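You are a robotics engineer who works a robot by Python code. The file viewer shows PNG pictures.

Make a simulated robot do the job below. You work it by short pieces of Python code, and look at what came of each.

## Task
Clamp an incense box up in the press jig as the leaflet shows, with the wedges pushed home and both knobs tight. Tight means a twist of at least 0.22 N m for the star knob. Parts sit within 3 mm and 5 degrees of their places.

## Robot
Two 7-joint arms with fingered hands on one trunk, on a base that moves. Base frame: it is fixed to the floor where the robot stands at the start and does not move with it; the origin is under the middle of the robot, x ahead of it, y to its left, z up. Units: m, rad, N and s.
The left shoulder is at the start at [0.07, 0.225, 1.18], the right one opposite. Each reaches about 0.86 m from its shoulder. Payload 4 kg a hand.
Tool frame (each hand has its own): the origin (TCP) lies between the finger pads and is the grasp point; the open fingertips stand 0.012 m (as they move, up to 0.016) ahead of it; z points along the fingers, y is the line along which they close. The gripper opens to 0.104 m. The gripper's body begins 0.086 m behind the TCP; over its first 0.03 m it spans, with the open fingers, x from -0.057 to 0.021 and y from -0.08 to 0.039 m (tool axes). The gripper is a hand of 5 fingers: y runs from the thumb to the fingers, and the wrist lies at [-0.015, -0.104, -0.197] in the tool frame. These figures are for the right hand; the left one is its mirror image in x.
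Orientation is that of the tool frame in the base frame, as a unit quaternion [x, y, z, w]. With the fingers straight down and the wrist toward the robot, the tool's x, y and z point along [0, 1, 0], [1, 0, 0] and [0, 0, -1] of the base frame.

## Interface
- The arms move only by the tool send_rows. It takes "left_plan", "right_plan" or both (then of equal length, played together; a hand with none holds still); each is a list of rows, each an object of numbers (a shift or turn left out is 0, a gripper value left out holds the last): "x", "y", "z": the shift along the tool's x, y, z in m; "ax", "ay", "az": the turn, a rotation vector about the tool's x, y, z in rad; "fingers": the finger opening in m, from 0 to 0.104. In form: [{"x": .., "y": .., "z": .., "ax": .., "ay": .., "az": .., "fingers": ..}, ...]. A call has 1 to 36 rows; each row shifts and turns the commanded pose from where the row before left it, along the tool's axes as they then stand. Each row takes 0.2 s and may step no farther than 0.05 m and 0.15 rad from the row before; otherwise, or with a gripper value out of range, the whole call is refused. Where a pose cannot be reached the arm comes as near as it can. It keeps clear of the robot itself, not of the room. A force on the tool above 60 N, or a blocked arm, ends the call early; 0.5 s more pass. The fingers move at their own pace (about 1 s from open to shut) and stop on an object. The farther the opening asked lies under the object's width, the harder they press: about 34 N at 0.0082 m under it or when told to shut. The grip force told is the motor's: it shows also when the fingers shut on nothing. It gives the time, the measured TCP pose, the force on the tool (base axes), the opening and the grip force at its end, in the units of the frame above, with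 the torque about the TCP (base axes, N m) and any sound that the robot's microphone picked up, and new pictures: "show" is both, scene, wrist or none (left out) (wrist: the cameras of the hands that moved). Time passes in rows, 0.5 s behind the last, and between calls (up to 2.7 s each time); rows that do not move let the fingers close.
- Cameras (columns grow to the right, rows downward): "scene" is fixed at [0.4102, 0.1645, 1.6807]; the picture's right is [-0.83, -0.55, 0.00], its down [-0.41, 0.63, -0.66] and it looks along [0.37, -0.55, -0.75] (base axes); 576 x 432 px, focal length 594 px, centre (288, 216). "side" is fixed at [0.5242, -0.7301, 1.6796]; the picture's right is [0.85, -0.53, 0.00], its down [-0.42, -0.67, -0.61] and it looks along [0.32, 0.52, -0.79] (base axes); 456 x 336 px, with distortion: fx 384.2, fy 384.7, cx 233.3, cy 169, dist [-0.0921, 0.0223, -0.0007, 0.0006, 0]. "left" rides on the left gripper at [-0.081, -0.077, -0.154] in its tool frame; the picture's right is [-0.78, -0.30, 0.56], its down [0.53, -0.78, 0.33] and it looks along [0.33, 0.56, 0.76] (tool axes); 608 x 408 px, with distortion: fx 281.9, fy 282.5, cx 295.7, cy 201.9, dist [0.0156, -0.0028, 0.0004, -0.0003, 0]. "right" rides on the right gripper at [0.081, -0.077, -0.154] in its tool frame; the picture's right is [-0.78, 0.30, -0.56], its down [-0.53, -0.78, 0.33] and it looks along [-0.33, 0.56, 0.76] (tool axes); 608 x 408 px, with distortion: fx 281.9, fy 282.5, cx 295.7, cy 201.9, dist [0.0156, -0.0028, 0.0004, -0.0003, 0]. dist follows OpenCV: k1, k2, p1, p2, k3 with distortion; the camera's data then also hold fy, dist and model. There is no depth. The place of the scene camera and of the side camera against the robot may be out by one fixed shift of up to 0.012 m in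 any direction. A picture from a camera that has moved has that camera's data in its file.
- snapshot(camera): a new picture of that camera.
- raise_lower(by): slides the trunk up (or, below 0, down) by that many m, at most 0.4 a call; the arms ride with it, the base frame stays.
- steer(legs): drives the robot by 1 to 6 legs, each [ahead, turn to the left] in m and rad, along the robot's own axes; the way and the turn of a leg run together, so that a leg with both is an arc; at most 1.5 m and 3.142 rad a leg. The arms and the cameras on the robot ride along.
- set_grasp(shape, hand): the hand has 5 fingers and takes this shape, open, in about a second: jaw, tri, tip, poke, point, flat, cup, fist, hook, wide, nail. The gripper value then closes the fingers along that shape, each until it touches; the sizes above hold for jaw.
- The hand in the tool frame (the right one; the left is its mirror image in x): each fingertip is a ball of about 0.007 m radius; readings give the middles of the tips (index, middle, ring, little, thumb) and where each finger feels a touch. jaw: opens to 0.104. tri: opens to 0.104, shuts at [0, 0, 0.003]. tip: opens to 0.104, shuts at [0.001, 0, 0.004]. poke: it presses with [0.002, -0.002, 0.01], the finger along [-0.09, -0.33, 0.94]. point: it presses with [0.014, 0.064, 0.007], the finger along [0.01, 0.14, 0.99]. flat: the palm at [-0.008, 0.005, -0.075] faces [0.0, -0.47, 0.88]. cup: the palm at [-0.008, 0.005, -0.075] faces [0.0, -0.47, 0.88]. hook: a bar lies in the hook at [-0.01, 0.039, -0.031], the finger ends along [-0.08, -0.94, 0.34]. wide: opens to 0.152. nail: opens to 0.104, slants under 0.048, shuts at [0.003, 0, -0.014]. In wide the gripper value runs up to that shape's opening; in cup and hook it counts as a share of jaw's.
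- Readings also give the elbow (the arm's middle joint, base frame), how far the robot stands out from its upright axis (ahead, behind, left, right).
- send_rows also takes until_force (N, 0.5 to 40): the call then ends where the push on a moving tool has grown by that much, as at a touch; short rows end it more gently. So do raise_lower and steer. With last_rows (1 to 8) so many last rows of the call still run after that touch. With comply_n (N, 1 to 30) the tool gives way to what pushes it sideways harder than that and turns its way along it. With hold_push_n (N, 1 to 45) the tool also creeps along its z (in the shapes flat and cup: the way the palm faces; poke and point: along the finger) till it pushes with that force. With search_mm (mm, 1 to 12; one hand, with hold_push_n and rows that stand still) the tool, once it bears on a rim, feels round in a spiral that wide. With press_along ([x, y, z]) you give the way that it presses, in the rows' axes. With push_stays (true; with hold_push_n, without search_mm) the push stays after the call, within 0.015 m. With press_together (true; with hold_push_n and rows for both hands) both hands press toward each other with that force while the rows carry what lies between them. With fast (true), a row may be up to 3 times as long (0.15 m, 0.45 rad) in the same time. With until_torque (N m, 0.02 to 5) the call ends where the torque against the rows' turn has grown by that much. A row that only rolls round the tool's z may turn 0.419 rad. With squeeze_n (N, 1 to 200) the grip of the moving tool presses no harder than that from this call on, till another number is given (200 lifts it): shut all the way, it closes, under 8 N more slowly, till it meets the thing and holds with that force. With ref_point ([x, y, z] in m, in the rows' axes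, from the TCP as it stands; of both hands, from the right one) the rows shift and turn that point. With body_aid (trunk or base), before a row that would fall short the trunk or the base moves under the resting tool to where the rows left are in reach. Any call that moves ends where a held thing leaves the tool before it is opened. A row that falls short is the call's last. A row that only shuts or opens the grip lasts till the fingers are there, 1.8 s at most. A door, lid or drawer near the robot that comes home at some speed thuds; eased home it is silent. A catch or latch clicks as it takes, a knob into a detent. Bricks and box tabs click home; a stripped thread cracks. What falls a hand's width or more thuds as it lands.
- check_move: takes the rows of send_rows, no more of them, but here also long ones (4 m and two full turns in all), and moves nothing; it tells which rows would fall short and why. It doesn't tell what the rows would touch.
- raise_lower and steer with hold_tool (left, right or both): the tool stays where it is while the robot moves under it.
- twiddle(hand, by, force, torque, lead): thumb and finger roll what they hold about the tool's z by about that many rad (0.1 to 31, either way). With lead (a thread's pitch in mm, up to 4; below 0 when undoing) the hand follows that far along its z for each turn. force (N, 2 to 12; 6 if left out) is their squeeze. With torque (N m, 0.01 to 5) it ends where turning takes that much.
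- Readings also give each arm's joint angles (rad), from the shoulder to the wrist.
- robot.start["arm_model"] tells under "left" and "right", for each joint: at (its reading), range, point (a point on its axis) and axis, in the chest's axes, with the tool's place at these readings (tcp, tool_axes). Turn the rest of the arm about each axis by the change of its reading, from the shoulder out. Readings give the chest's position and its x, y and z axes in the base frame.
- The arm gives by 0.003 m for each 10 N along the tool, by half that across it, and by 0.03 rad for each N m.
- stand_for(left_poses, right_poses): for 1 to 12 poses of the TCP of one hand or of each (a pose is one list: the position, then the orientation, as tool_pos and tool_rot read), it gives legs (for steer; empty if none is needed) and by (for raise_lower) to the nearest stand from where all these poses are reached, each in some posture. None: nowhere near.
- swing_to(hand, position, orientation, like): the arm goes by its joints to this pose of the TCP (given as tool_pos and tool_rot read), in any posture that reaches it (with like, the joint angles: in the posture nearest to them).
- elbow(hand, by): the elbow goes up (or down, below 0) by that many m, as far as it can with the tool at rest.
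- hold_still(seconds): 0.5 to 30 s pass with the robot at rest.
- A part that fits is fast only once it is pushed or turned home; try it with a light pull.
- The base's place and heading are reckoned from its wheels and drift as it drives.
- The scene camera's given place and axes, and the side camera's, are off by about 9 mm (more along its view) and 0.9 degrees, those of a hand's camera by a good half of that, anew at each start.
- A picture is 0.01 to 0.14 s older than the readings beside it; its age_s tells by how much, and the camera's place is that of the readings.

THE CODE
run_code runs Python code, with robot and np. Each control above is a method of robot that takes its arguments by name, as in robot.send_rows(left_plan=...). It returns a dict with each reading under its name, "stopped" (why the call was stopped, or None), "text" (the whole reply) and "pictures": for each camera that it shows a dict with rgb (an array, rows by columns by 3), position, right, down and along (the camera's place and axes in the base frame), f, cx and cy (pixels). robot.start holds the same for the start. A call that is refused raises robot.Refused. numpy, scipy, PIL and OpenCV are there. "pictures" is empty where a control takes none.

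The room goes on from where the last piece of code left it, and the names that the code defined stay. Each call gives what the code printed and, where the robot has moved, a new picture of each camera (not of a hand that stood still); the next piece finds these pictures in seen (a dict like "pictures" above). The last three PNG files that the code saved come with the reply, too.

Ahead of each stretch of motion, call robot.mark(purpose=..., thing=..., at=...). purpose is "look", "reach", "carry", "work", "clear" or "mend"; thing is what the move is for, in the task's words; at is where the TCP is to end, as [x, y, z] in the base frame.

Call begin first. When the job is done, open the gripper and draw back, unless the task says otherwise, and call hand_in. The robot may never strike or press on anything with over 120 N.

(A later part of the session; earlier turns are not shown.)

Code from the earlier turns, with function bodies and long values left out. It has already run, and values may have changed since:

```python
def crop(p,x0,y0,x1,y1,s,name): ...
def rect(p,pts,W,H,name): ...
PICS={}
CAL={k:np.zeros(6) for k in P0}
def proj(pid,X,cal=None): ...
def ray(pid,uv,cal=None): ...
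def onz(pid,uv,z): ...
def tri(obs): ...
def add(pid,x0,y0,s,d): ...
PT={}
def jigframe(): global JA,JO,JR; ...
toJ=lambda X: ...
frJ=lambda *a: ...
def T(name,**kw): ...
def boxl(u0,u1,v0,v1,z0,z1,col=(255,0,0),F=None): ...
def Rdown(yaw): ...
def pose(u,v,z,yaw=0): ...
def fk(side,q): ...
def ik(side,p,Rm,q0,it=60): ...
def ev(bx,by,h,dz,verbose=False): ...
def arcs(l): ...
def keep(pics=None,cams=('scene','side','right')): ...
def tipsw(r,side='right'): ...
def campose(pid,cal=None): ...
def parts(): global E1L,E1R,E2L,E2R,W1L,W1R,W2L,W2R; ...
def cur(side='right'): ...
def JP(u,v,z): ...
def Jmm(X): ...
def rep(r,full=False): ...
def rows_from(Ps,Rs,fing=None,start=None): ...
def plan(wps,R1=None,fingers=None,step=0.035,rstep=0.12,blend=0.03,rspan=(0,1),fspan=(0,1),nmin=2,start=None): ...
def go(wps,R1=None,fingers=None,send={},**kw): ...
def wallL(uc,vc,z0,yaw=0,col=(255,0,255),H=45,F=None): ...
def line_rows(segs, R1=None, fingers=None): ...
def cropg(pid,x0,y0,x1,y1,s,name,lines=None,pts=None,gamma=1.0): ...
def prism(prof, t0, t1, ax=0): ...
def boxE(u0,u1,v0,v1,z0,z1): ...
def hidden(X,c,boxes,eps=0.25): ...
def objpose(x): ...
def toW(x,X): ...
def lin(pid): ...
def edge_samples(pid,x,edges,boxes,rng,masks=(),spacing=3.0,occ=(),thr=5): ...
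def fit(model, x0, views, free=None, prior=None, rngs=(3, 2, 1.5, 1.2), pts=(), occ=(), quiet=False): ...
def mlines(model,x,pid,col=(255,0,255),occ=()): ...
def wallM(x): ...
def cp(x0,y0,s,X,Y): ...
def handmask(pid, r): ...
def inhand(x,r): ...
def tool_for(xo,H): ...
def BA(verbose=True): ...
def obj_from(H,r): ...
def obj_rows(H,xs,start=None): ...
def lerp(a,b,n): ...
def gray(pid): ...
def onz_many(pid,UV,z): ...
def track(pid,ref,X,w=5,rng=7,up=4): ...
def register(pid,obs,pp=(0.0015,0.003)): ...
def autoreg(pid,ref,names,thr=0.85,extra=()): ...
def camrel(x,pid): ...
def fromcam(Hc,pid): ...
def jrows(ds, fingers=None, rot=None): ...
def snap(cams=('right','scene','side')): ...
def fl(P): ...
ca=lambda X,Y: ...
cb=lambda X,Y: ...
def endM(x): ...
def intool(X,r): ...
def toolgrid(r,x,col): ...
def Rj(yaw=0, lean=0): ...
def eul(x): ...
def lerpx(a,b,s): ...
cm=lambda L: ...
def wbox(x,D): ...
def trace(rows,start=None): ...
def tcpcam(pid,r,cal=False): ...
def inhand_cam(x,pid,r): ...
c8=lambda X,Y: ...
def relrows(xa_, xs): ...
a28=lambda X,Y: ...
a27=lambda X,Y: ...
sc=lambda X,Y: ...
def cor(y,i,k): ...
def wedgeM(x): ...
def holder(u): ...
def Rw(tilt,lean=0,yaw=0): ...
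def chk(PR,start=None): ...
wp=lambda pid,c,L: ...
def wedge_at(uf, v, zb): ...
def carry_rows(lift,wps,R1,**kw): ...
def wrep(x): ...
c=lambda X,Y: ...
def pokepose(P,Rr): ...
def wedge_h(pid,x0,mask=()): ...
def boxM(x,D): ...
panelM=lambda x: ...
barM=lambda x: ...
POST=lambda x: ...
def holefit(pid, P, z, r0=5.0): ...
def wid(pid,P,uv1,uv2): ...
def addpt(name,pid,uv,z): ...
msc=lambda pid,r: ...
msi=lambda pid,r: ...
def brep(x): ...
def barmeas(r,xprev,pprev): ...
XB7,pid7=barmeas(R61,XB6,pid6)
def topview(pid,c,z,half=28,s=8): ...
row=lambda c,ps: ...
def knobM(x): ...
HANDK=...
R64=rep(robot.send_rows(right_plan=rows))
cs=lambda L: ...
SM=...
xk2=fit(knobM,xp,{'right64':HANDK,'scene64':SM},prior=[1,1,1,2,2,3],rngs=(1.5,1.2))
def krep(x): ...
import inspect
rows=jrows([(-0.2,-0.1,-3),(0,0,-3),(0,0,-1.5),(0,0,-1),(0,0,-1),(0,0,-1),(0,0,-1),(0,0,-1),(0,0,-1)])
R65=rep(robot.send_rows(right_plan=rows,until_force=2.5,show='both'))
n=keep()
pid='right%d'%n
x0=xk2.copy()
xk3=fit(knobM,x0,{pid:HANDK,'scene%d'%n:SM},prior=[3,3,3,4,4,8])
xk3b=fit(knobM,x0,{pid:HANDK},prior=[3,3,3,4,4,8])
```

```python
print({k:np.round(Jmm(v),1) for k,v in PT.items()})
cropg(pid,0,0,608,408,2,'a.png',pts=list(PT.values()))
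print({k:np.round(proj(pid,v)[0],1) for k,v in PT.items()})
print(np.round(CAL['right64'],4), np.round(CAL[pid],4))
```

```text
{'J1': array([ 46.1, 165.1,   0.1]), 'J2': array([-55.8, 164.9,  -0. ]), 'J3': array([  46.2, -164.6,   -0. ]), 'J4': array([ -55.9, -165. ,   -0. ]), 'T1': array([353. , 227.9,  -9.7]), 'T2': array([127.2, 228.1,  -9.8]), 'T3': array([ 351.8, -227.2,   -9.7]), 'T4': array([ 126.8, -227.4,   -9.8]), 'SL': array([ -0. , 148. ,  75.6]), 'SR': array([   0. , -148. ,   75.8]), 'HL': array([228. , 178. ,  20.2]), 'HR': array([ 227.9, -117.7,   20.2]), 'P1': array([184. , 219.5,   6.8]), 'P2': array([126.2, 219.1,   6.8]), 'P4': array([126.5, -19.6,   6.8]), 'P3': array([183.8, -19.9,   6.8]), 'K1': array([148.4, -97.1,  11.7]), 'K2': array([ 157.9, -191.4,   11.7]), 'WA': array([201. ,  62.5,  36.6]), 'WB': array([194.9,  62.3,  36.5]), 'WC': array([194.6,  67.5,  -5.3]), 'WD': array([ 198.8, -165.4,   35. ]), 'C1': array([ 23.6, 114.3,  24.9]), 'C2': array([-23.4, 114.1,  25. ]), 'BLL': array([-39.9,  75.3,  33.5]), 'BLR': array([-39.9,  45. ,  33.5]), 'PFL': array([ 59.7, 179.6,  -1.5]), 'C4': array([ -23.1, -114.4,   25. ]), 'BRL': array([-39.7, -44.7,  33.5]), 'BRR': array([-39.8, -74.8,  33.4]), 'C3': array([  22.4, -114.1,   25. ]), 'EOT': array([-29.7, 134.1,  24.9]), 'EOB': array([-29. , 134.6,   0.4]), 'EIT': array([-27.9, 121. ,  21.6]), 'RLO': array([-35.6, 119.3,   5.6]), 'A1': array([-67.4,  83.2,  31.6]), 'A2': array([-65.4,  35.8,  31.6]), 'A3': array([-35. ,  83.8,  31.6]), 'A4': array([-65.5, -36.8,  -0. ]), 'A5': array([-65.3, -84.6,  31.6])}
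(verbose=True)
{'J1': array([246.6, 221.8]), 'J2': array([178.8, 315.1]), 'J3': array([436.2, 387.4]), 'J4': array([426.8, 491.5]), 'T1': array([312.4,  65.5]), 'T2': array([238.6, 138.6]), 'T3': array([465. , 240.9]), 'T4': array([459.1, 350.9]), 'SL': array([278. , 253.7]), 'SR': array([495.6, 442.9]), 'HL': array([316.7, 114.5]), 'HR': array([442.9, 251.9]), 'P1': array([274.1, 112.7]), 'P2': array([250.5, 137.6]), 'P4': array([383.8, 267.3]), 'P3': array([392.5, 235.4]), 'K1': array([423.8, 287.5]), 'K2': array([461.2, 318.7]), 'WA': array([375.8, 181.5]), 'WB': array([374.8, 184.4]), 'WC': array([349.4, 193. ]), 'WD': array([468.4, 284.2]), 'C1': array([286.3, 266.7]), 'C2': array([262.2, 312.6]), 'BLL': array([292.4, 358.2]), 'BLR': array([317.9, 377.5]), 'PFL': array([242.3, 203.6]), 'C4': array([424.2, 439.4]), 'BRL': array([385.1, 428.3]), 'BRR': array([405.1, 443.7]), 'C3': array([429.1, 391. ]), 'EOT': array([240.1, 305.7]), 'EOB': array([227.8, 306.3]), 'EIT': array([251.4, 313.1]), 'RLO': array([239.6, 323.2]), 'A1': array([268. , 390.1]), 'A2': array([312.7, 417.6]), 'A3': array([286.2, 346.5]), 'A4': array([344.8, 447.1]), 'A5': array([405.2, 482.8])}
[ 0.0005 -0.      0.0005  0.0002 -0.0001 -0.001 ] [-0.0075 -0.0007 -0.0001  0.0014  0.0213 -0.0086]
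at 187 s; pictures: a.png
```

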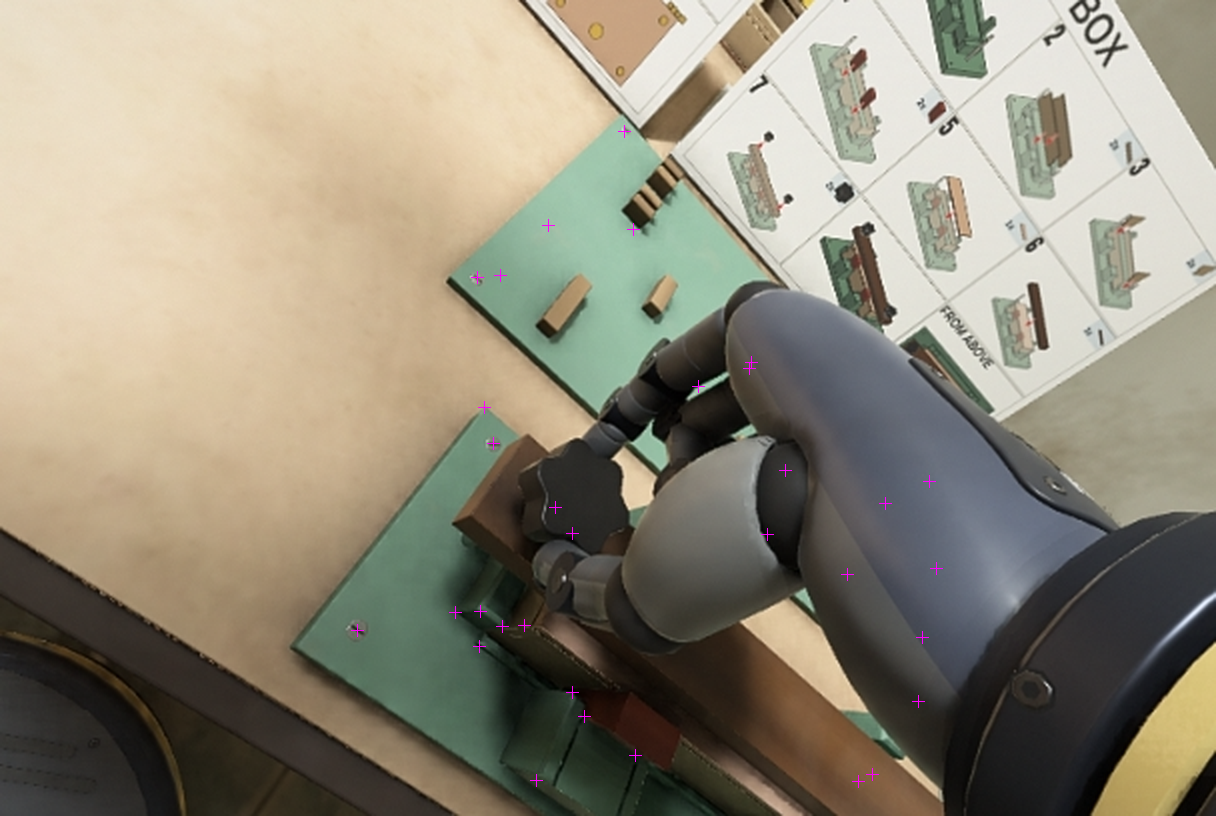

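```python
VISL=['J1','J2','T1','T2','A1','A3','BLL','EOT']
autoreg(pid,'right64',VISL,0.7)
x0=xk2.copy(); x0[2]-=9.8
xk3=fit(knobM,x0,{pid:HANDK},prior=[3,3,3,4,4,8]); krep(xk3)
print(inhand_cam(xk3,pid,R65)[0]*1000, inhand_cam(xk2,'right64',R64)[0]*1000)
print(Jmm(tcpcam(pid,R65,True)),Jmm(tcpcam('right64',R64,True)))
xb=fit(barM,XB7,{pid:[[(255,210),(325,200),(420,130),(608,250),(608,408),(470,408),(400,320),(320,330),(262,300)]]},free=[0,1,2,3],prior=[2,2,2,1,1,1]); 
cropg(pid,200,170,400,330,6,'a.png',gamma=0.7,lines=mlines(knobM,xk3,pid)+mlines(barM,XB7,pid,(0,255,255)))
print(robot.start.keys())
```

```text
[('J1', 0.92), ('J2', 0.96), ('T1', 0.98), ('T2', 0.82), ('A1', 0.9), ('A3', 0.97), ('BLL', 0.77), ('EOT', 0.98)]
reg right66 shift(J,mm) [-0.3  1.2  0.5] rot mrad [ 1.  -0.1  1.1] res [0.2 0.1 0.  0.3 2.9 0.1 5.8 0.1]
fit [  0.18 147.62  97.75   0.82   0.8   10.54] 
   sd [0.49 0.29 0.81 0.64 0.81 0.44] {'right66': 38} med res px 0.11
hub bottom [ -0.2 147.9  74. ]
[ 1.7061 -1.3901 -1.5978] [ 1.3763 -1.1176 -2.6834]
[  1.8767 146.1931  96.1785] [  1.7445 147.2498 104.2984]
fit [ 0.   -0.28 69.21  0.03  0.23 -0.38] 
   sd [0.21 0.13 0.43 0.09] {'right66': 138} med res px 0.09
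dict_keys(['stopped', 'text', 'time', 'left_tool_pos', 'left_tool_rot', 'left_contact_force', 'left_wrist_torque', 'left_opening', 'left_gripper_force', 'left_shape', 'left_fingertips', 'left_joint angles', 'left_elbow', 'right_tool_pos', 'right_tool_rot', 'right_contact_force', 'right_wrist_torque', 'right_opening', 'right_gripper_force', 'right_shape', 'right_fingertips', 'right_joint angles', 'right_elbow', 'trunk travel left (down, up)', 'robot x, y, heading', 'stands out', 'chest position', 'chest axes', 'pictures', 'arm_model'])
at 187 s; pictures: a.png
```

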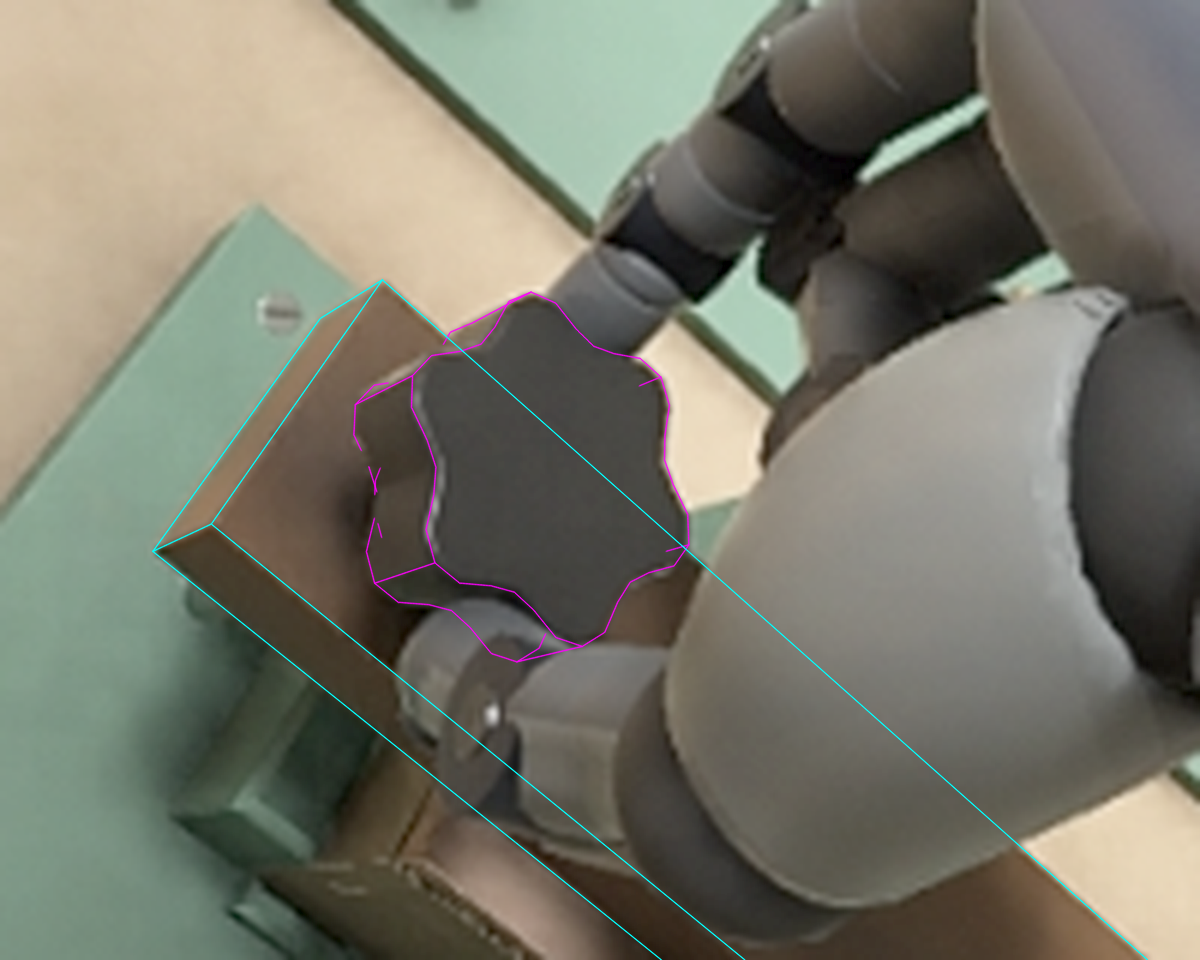

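```python
robot.mark(purpose='work',thing='first knob',at=[float(v) for v in JP(1.8,147,90)])
R67=rep(robot.twiddle(hand='right',by=6.3,force=6,torque=0.06,lead=1.25))
print({k:v for k,v in R67.items() if k not in R65})
```

```text
t 209.7 stopped: None | TCP(J) [  1.3 145.7  94.3] rot(J)deg [ 0.02 -0.81 10.29] F(J) [ 0.4  0.7 -0.6] T [-0.009 -0.03  -0.05 ] open 0.0379 gripF 0.0
    right_fingertips: [[0.0073, 0.0252, 0.0046], [-0.009, -0.0033, -0.0522], [-0.025, -0.0059, -0.0592], [-0.037, -0.0069, -0.0654], [-0.0085, -0.0268, 0.0025]]
    right_joint angles: [0.717, 1.131, -1.567, 2.393, 0.063, -1.318, 1.621]
    right_elbow: [0.6144, -0.5058, 1.1754]
    trunk travel left (down, up): [-0.788, 0.152]
    fingers rolled: 6.301
    strokes: 11
{'fingers rolled': 6.301, 'strokes': 11}
at 210 s; pictures: scene, right, side
```

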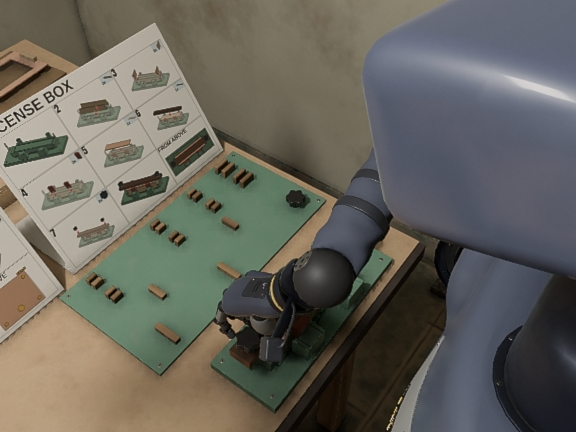

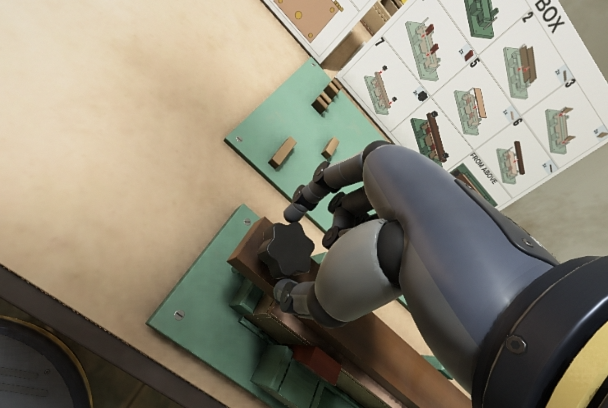

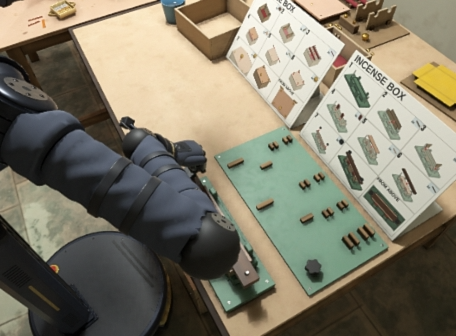

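```python
n=keep(); pid='right%d'%n
VISL=['J1','J2','T1','T2','A3','EOT']
autoreg(pid,'right66',VISL,0.7)
HK2=[[(272,282),(285,277),(300,280),(312,276),(325,250),(360,220),(400,300),(320,330),(272,310)],[(282,215),(300,190),(340,150),(380,140),(370,220),(325,228),(305,222),(288,224)]]
def kfit(pid,masks,v,z0,free=(2,5),quiet=False):
    best=None
    for yw in range(0,60,10):
        x0=np.array([0,v,z0,0,0,yw],float)
        x=fit(knobM,x0,{pid:masks},free=list(free),quiet=True,rngs=(3,2.5,2,1.5,1.2))
        E,Bx=knobM(x); s=edge_samples(pid,x,E,Bx,1.2,masks); 
        e=np.array(E)[s[:,0].astype(int)]; X=e[:,0]+(e[:,1]-e[:,0])*s[:,1:2]
        r=((proj(pid,toW(x,X))-s[:,2:4])*s[:,4:6]).sum(1); sc=(np.abs(r)<0.5).sum()
        if best is None or sc>best[0]: best=(sc,x)
    if not quiet: print(pid,'score',best[0],np.round(best[1],2))
    return best[1]
xa=kfit('right66',HANDK,148,97); xk4=kfit(pid,HK2,148,96)
x=fit(knobM,xk4,{pid:HK2},prior=[3,3,3,4,4,8])
cropg(pid,200,170,400,330,6,'a.png',gamma=0.7,lines=mlines(knobM,xk4,pid))
```

```text
kept ['scene67', 'side67', 'right67']
[('J1', 0.92), ('J2', 0.92), ('T1', 0.98), ('T2', 0.86), ('A3', 0.99), ('EOT', 0.98)]
reg right67 shift(J,mm) [-0.5  0.2  1. ] rot mrad [-1.2  0.6  1.3] res [0.1 0.1 0.3 0.4 0.1 0.2]
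right66 score 28 [  0.   148.    98.27   0.     0.    10.74]
right67 score 43 [  0.   148.    96.14   0.     0.    44.56]
fit [  0.17 147.81  95.86  -0.18   1.67  43.8 ] 
   sd [0.39 0.27 0.68 0.69 0.64 0.46] {'right67': 59} med res px 0.17
at 210 s; pictures: a.png
```

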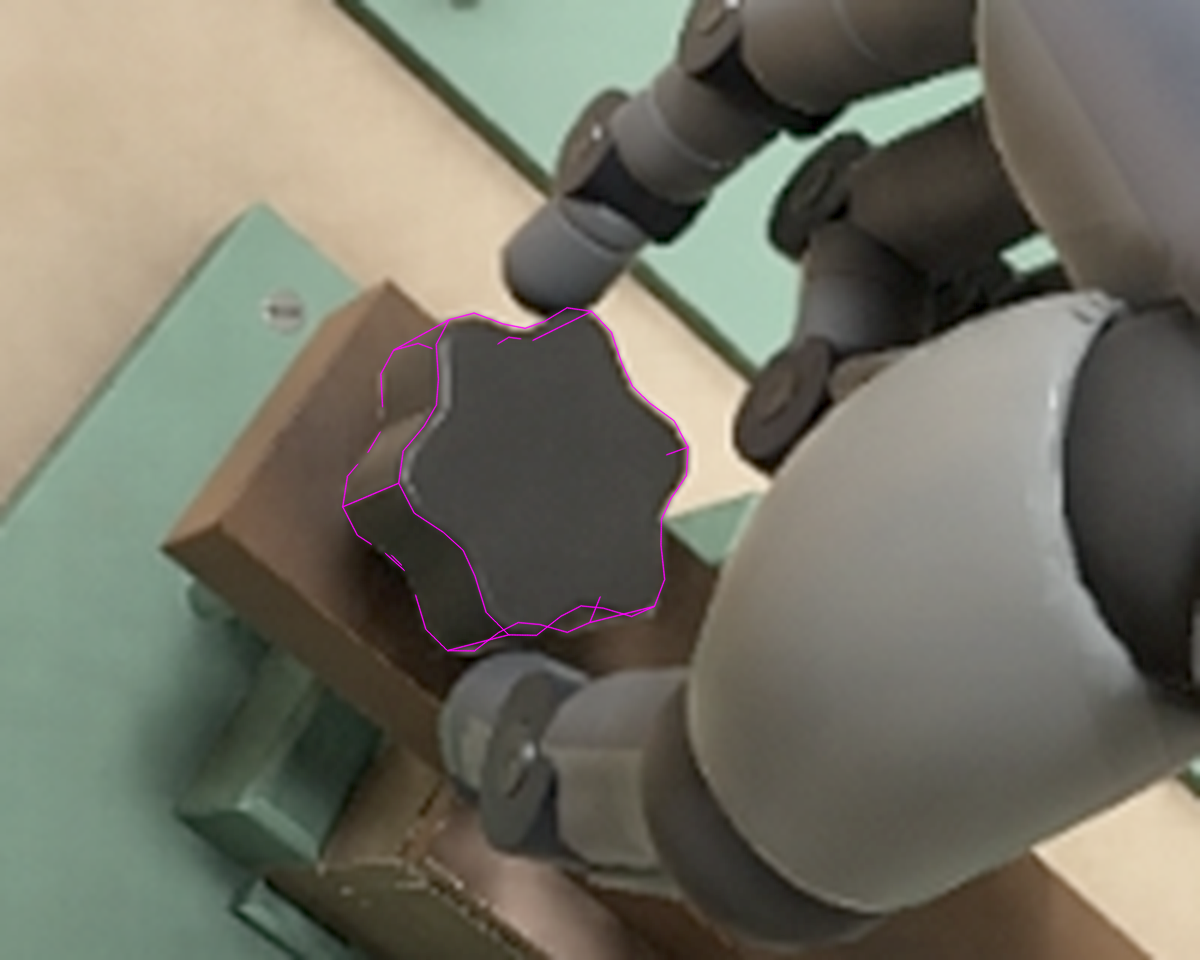

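```python
R68=rep(robot.twiddle(hand='right',by=8.2,force=6,torque=0.05,lead=2.0))
s=robot.snapshot(camera='right'); print(s.keys())
```

```text
t 239.9 stopped: None | TCP(J) [  1.5 146.6  91.9] rot(J)deg [ 0.02 -0.81 10.29] F(J) [-0.3  0.5  0.2] T [-0.001  0.02   0.   ] open 0.0325 gripF 0.0
    right_mean force: [-1.31, -1.63, 0.29]
    right_fingertips: [[0.0088, 0.0268, 0.0041], [-0.0088, -0.004, -0.0496], [-0.0249, -0.008, -0.0582], [-0.0359, -0.0083, -0.0642], [-0.0105, -0.0266, 0.0041]]
    right_joint angles: [0.712, 1.129, -1.569, 2.386, 0.058, -1.312, 1.623]
    right_elbow: [0.6138, -0.5025, 1.1681]
    trunk travel left (down, up): [-0.788, 0.152]
    fingers rolled: 8.203
    strokes: 14
dict_keys(['stopped', 'text', 'taken', 'pictures'])
at 240 s; pictures: scene, side
```

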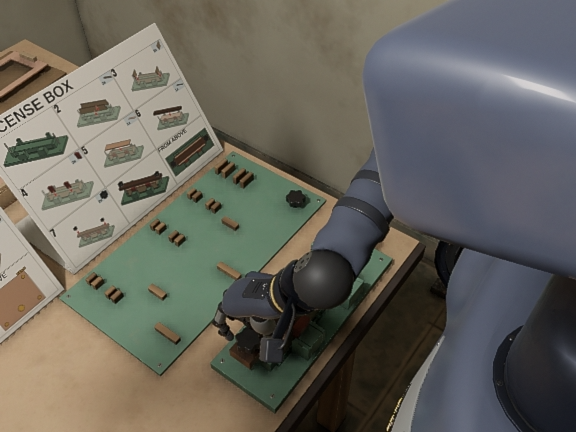

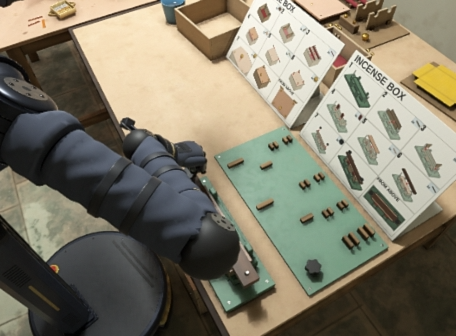

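```python
pics=dict(seen); pics.update(s['pictures']); n=keep(pics); pid='right%d'%n
autoreg(pid,'right67',VISL,0.7)
xk5=kfit(pid,HK2,148,93.5)
x=fit(knobM,xk5,{pid:HK2},prior=[3,3,3,4,4,8])
BMASK=[[(255,210),(325,200),(420,130),(608,250),(608,408),(470,408),(400,320),(320,330),(262,300)]]
xb=fit(barM,XB7,{pid:BMASK},free=[0,1,2,3],prior=[2,2,2,1,1,1])
cropg(pid,200,170,400,330,6,'a.png',gamma=0.7,lines=mlines(knobM,xk5,pid))
cropg('side%d'%n,200,230,300,320,10,'b.png',gamma=0.7,lines=mlines(barM,XB7,'side%d'%n,(0,255,255)))
cropg('side64',200,230,300,320,10,'c.png',gamma=0.7,lines=mlines(barM,XB7,'side64',(0,255,255)))
```

```text
kept ['scene68', 'side68', 'right68']
[('J1', 0.9), ('J2', 0.92), ('T1', 0.96), ('T2', 0.91), ('A3', 0.96), ('EOT', 0.97)]
reg right68 shift(J,mm) [-0.8  0.7  0.9] rot mrad [-0.1 -2.  -1.2] res [0.1 0.2 0.1 0.1 0.2 0. ]
right68 score 34 [  0.   148.    93.97   0.     0.    -9.19]
fit [ -0.2  147.76  94.03   0.06   1.61 -10.2 ] 
   sd [0.41 0.3  0.73 0.77 0.56 0.48] {'right68': 50} med res px 0.13
fit [-0.05 -0.18 69.57 -0.12  0.23 -0.38] 
   sd [0.21 0.14 0.44 0.1 ] {'right68': 131} med res px 0.1
at 240 s; pictures: a.png, b.png, c.png
```

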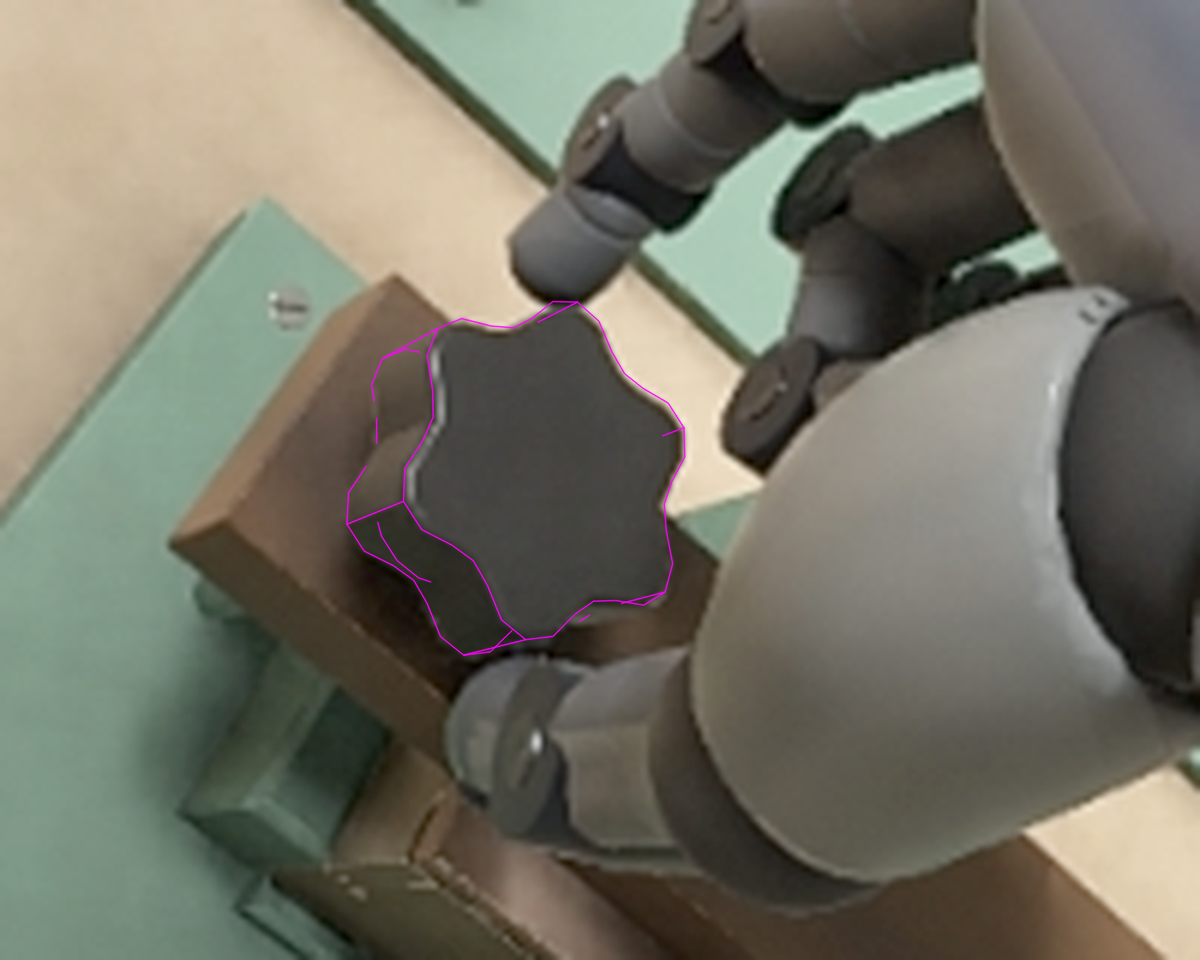

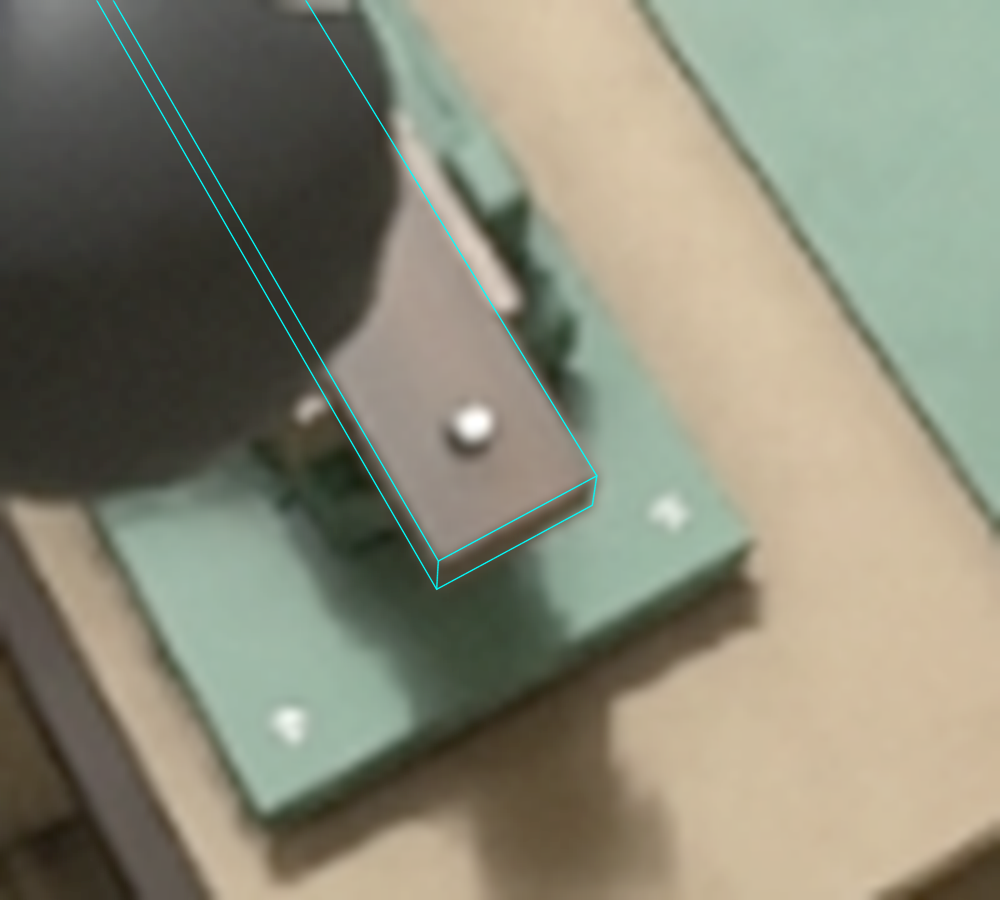

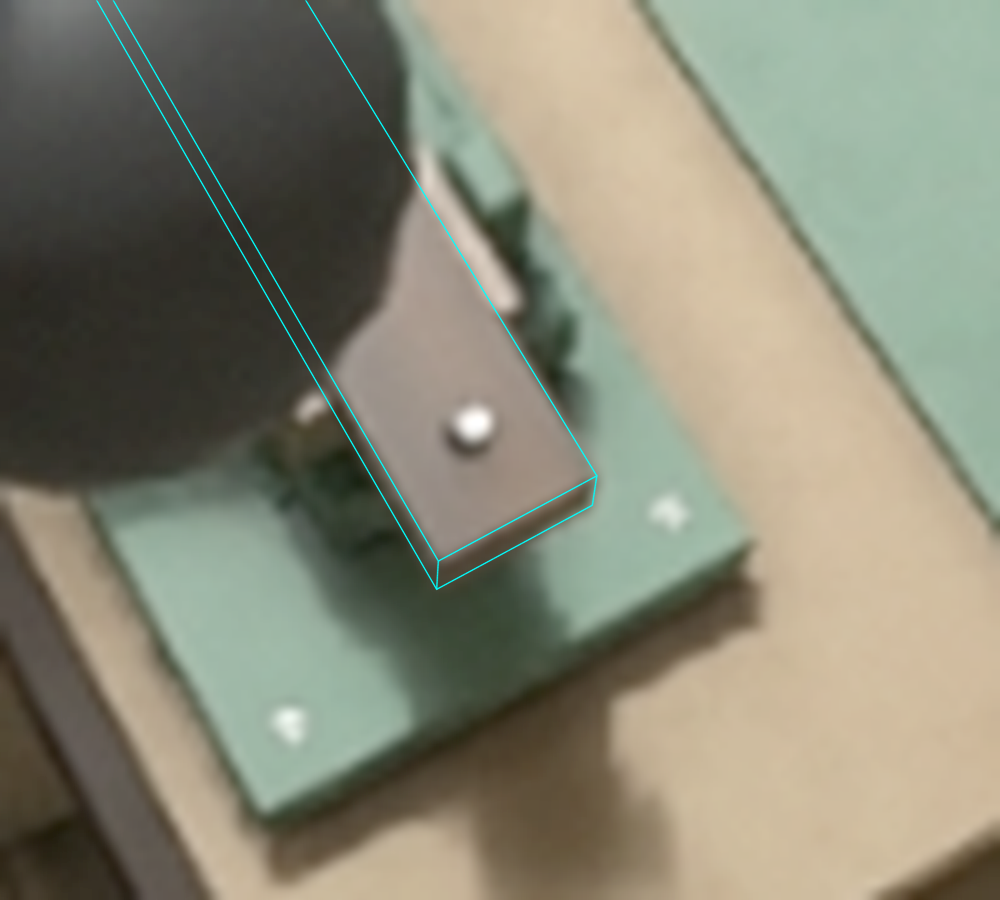

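```python
R69=rep(robot.twiddle(hand='right',by=1.7,force=6,torque=0.04,lead=2.0))
s=robot.snapshot(camera='right'); s2=robot.snapshot(camera='side')
pics=dict(s['pictures']); pics.update(s2['pictures']); n=keep(pics); pid='right%d'%n
autoreg(pid,'right68',VISL,0.7)
xk6=kfit(pid,HK2,148,93.5)
xb=fit(barM,XB7,{pid:BMASK},free=[0,1,2,3],prior=[2,2,2,1,1,1])
cropg(pid,200,170,400,330,6,'a.png',gamma=0.7,lines=mlines(knobM,xk6,pid))
cropg('side%d'%n,200,230,300,320,10,'b.png',gamma=0.7,lines=mlines(barM,XB7,'side%d'%n,(0,255,255)))
```

```text
t 245.0 stopped: the twist at the wrist rose to the torque asked for | TCP(J) [  1.6 146.6  92. ] rot(J)deg [ 0.02 -0.81 10.37] F(J) [0.1 0.3 0. ] T [ 0.02   0.001 -0.01 ] open 0.0437 gripF 0.0
    right_mean force: [-0.2, -0.2, 0.13]
    right_fingertips: [[0.0002, 0.0279, 0.004], [-0.0085, -0.0033, -0.0485], [-0.0253, -0.0071, -0.0555], [-0.0352, -0.0066, -0.0617], [0.0009, -0.0312, 0.0038]]
    right_joint angles: [0.712, 1.129, -1.569, 2.386, 0.058, -1.312, 1.623]
    right_elbow: [0.6138, -0.5025, 1.1681]
    trunk travel left (down, up): [-0.788, 0.152]
    fingers rolled: 0.663
    strokes: 1
    stopped: the twist at the wrist rose to the torque asked for
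kept ['side69', 'right69']
[('J1', 0.89), ('J2', 0.96), ('T1', 0.95), ('T2', 0.95), ('A3', 0.97), ('EOT', 0.99)]
reg right69 shift(J,mm) [-0.8  0.9  1. ] rot mrad [-0.5 -1.9 -1. ] res [0.2 0.3 0.2 0.1 0.2 0. ]
right69 score 36 [  0.   148.    94.08   0.     0.    61.16]
fit [-0.13 -0.21 69.73 -0.06  0.23 -0.38] 
   sd [0.21 0.14 0.43 0.1 ] {'right69': 135} med res px 0.08
at 245 s; pictures: scene, right, side, a.png, b.png
```

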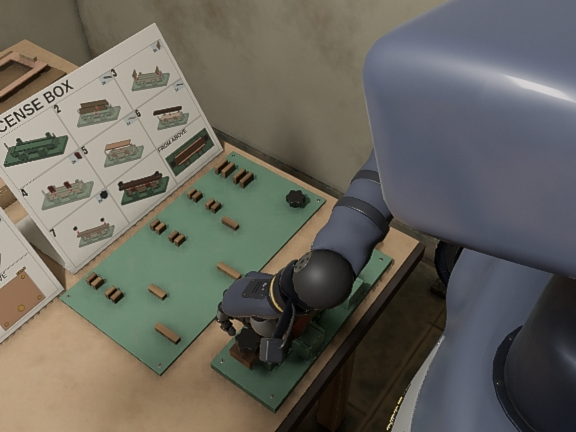

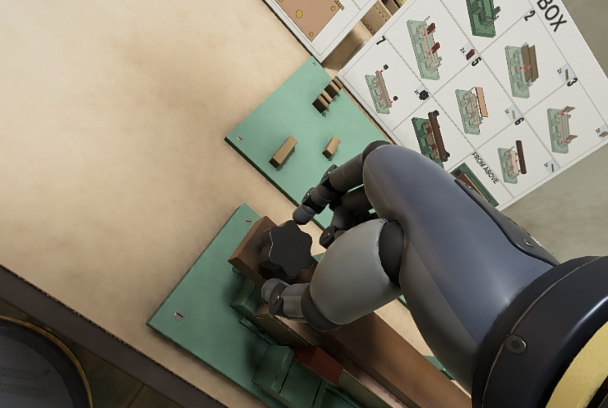

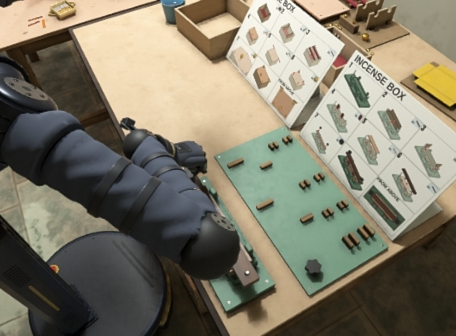

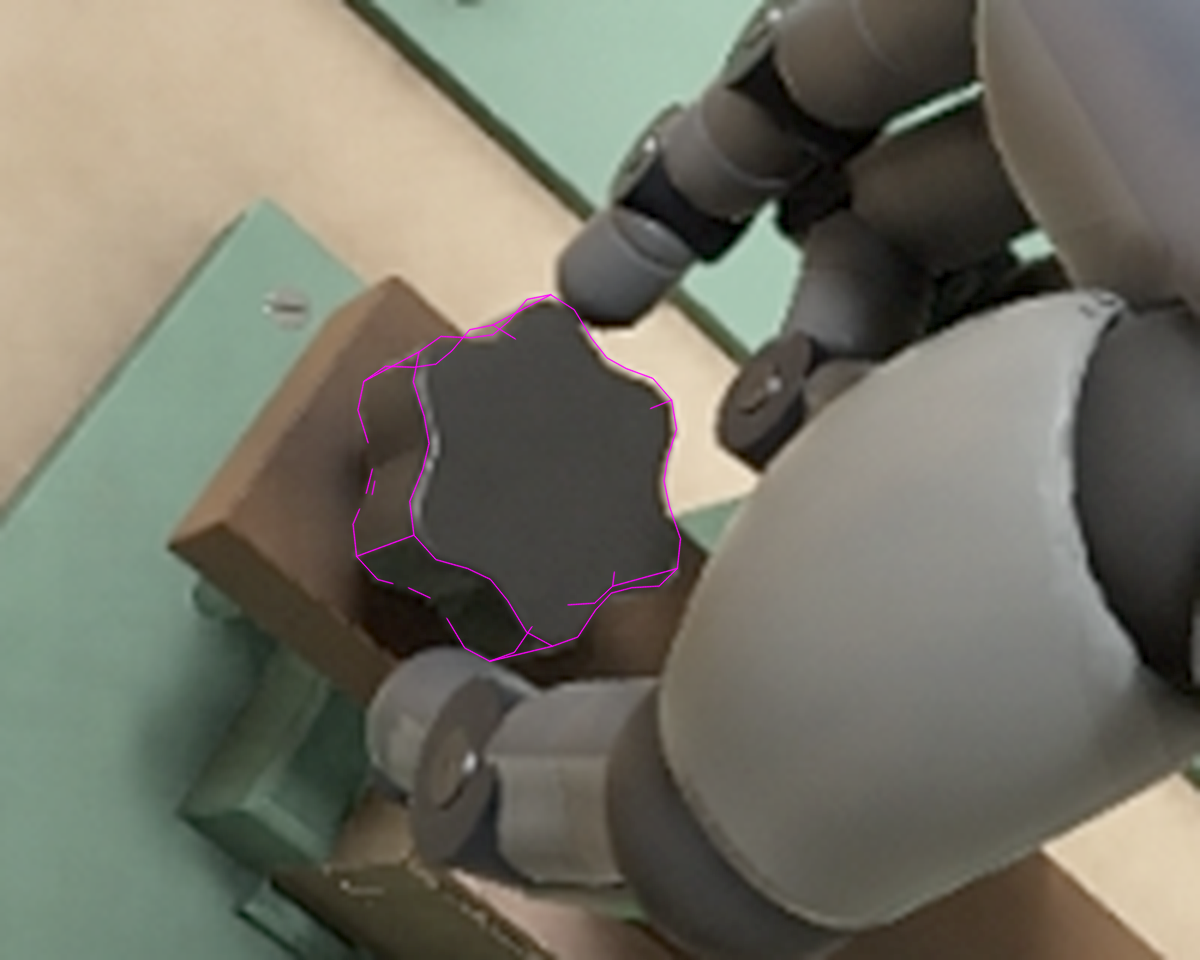

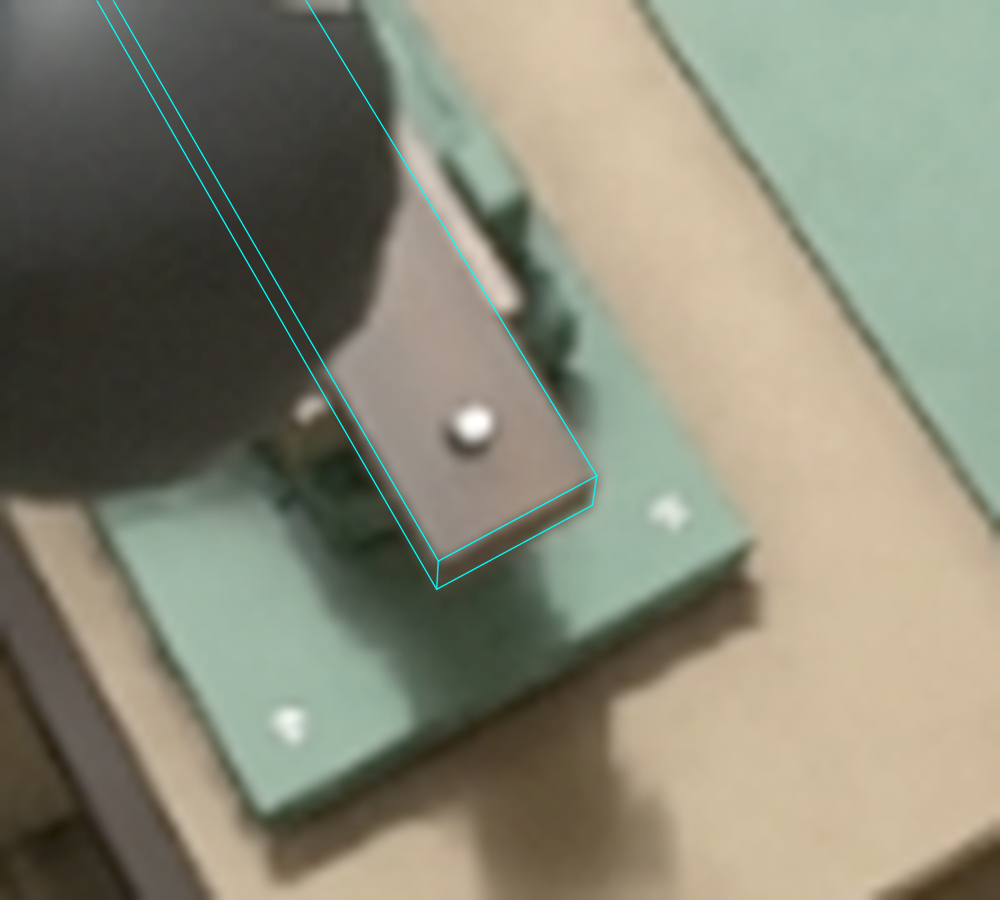

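```python
n=keep()
for uv in [(215,131),(335,196),(130,70)]: print(np.round(onz('scene%d'%n,uv,0.08),2))
x=fit(knobM,np.array([158.1,-191.4,13.7,0,0,3.5]),{'scene%d'%n:[], 'side%d'%n:[]},free=[0,1,5])
cropg('scene%d'%n,270,175,330,225,14,'a.png',lines=mlines(knobM,x,'scene%d'%n))
cropg('side%d'%n,290,245,340,290,16,'b.png',lines=mlines(knobM,x,'side%d'%n))
print(chk([(JP(1.6,146.6,125),Rj(10,0)),(JP(130,-130,115),Rj(5,0)),(JP(158,-191.4,42),Rj(4,0)),(JP(158,-191.4,11),Rj(4,0)),(JP(158,-191.4,100),Rj(4,0)),(JP(0,-148,105),Rj(10,0))]))
```

```text
kept ['scene70', 'side70', 'right70']
[ 1.73 -1.22  0.08]
[ 1.13 -1.18  0.08]
[ 2.33 -1.34  0.08]
fit [ 157.59 -191.35   13.7     0.      0.      6.02] 
   sd [0.21 0.22 1.2 ] {'scene70': 55, 'side70': 42} med res px 0.26
every row is in reach
right fingertips at the last pose, as now bent (base frame): [[0.738, -0.467, 0.899], [0.708, -0.48, 0.951], [0.707, -0.497, 0.958], [0.708, -0.507, 0.965], [0.679, -0.474, 0.9]]
at 245 s; pictures: scene, side, a.png, b.png
```

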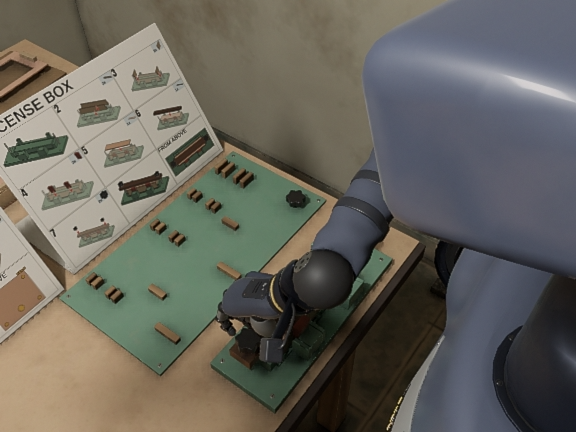

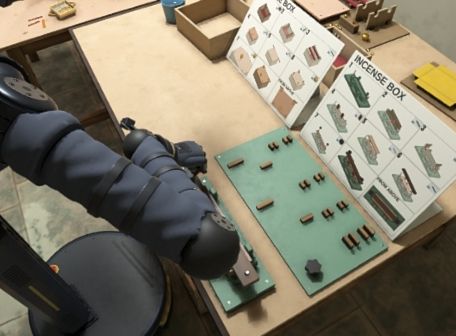

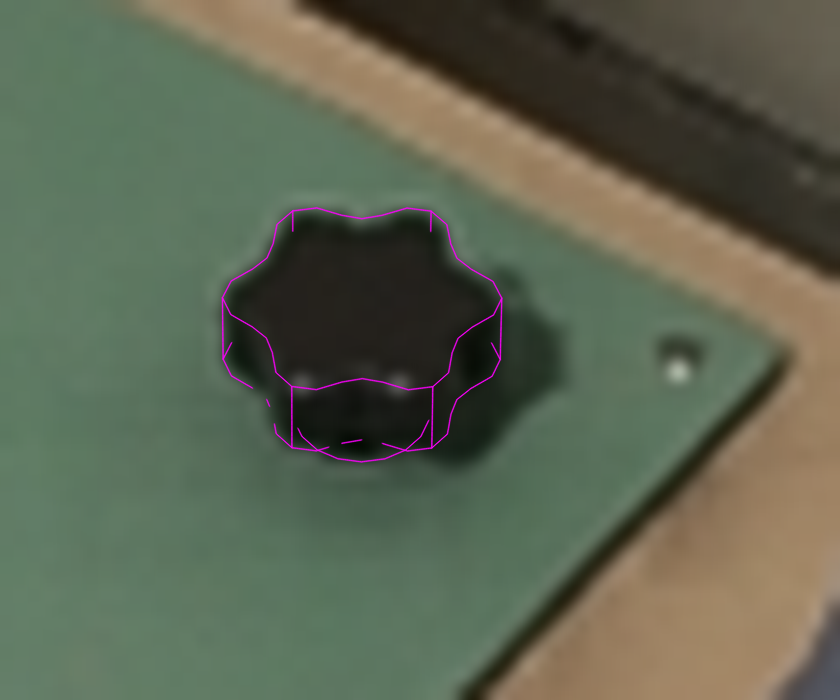

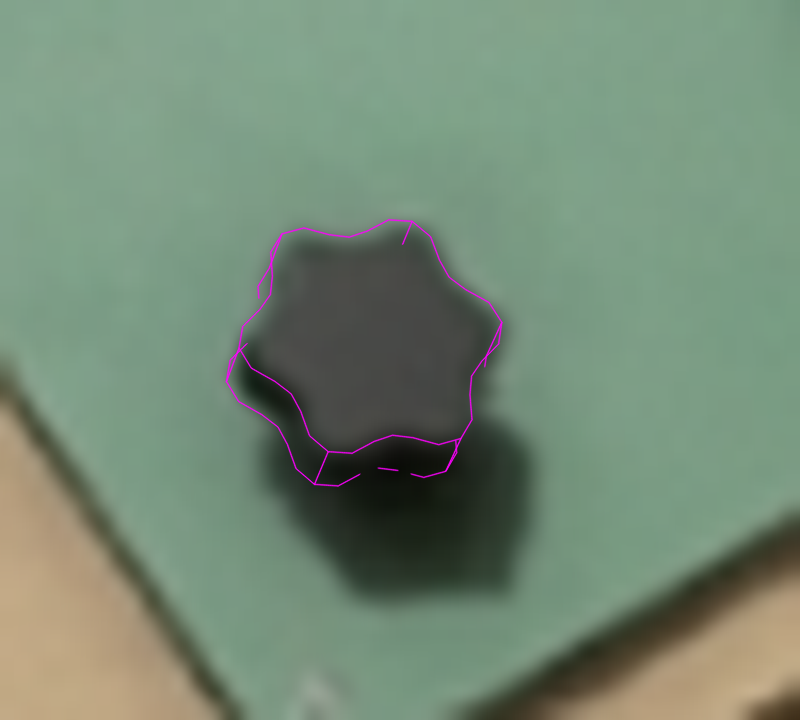

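```python
robot.mark(purpose='reach',thing='second knob',at=[float(v) for v in JP(158,-191.4,10.8)])
p,R=cur()
rows=carry_rows([7,13],[JP(20,125,128),JP(150,-175,95),JP(158.5,-191.4,42)],Rj(5,0),fingers=0.046,step=0.04,blend=0.04)
rows[0]['fingers']=0.048
print(len(rows))
R71=rep(robot.send_rows(right_plan=rows))
```

```text
16
t 248.7 stopped: None | TCP(J) [ 157.1 -191.3   40.9] rot(J)deg [-0.08  0.08  4.69] F(J) [-1.2 -0.4  1.2] T [ 0.001 -0.02   0.01 ] open 0.0481 gripF 0.1
    right_fingertips: [[0.0002, 0.0312, 0.0037], [-0.0089, -0.0041, -0.0466], [-0.0253, -0.0071, -0.0555], [-0.0355, -0.0081, -0.0616], [0.0007, -0.0323, 0.0037]]
    right_joint angles: [0.595, 1.497, -1.393, 1.466, 1.028, -0.157, 0.67]
    right_elbow: [0.5495, -0.5594, 1.2629]
    right joints allow a turn about the tool's z of: [0.0, 0.0]
    trunk travel left (down, up): [-0.788, 0.152]
at 249 s; pictures: scene, right, side
```

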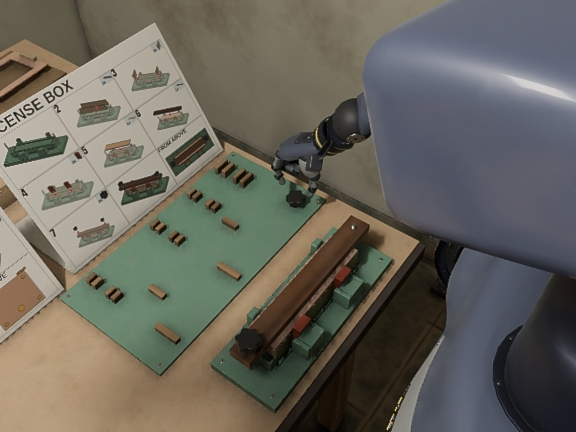

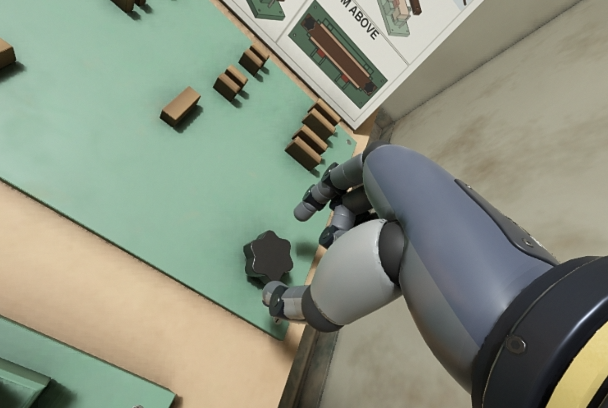

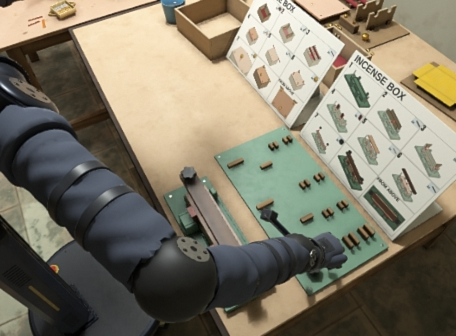

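```python
n=keep(); pid='right%d'%n
TH=[[(258,283),(270,278),(300,280),(312,276),(325,250),(360,220),(400,300),(320,335),(262,315)]]
x=fit(knobM,np.array([158,-191.4,13.7,0,0,5]),{pid:TH},free=[0,1,5],rngs=(4,3,2,1.5,1.2))
x2=fit(knobM,x,{pid:TH},free=[0,1,2,5])
print(Jmm(tcpcam(pid,R71,True)), inhand_cam(x,pid,R71)[0]*1000, inhand_cam(x2,pid,R71)[0]*1000)
print(tipsw(R71) if 0 else '')
cropg(pid,200,170,400,350,5,'a.png',gamma=0.7,lines=mlines(knobM,x,pid),pts=[PT['T4']])
cropg(pid,280,90,400,190,8,'b.png',gamma=0.7,pts=[PT['T3']])
cropg('scene%d'%n,260,130,340,220,10,'c.png',lines=mlines(knobM,x,'scene%d'%n),pts=[cur()[0]])
```

```text
kept ['scene71', 'side71', 'right71']
fit [ 157.03 -190.94   13.7     0.      0.      5.07] 
   sd [0.11 0.11 0.54] {'right71': 44} med res px 0.28
fit [ 158.27 -191.85   10.96    0.      0.      5.08] 
   sd [0.32 0.26 0.68 0.44] {'right71': 46} med res px 0.13
[ 158.5525 -191.123    40.0258] [ 0.3404 -1.4692 26.3275] [-0.6658 -0.2973 29.0669]
at 249 s; pictures: a.png, b.png, c.png
```

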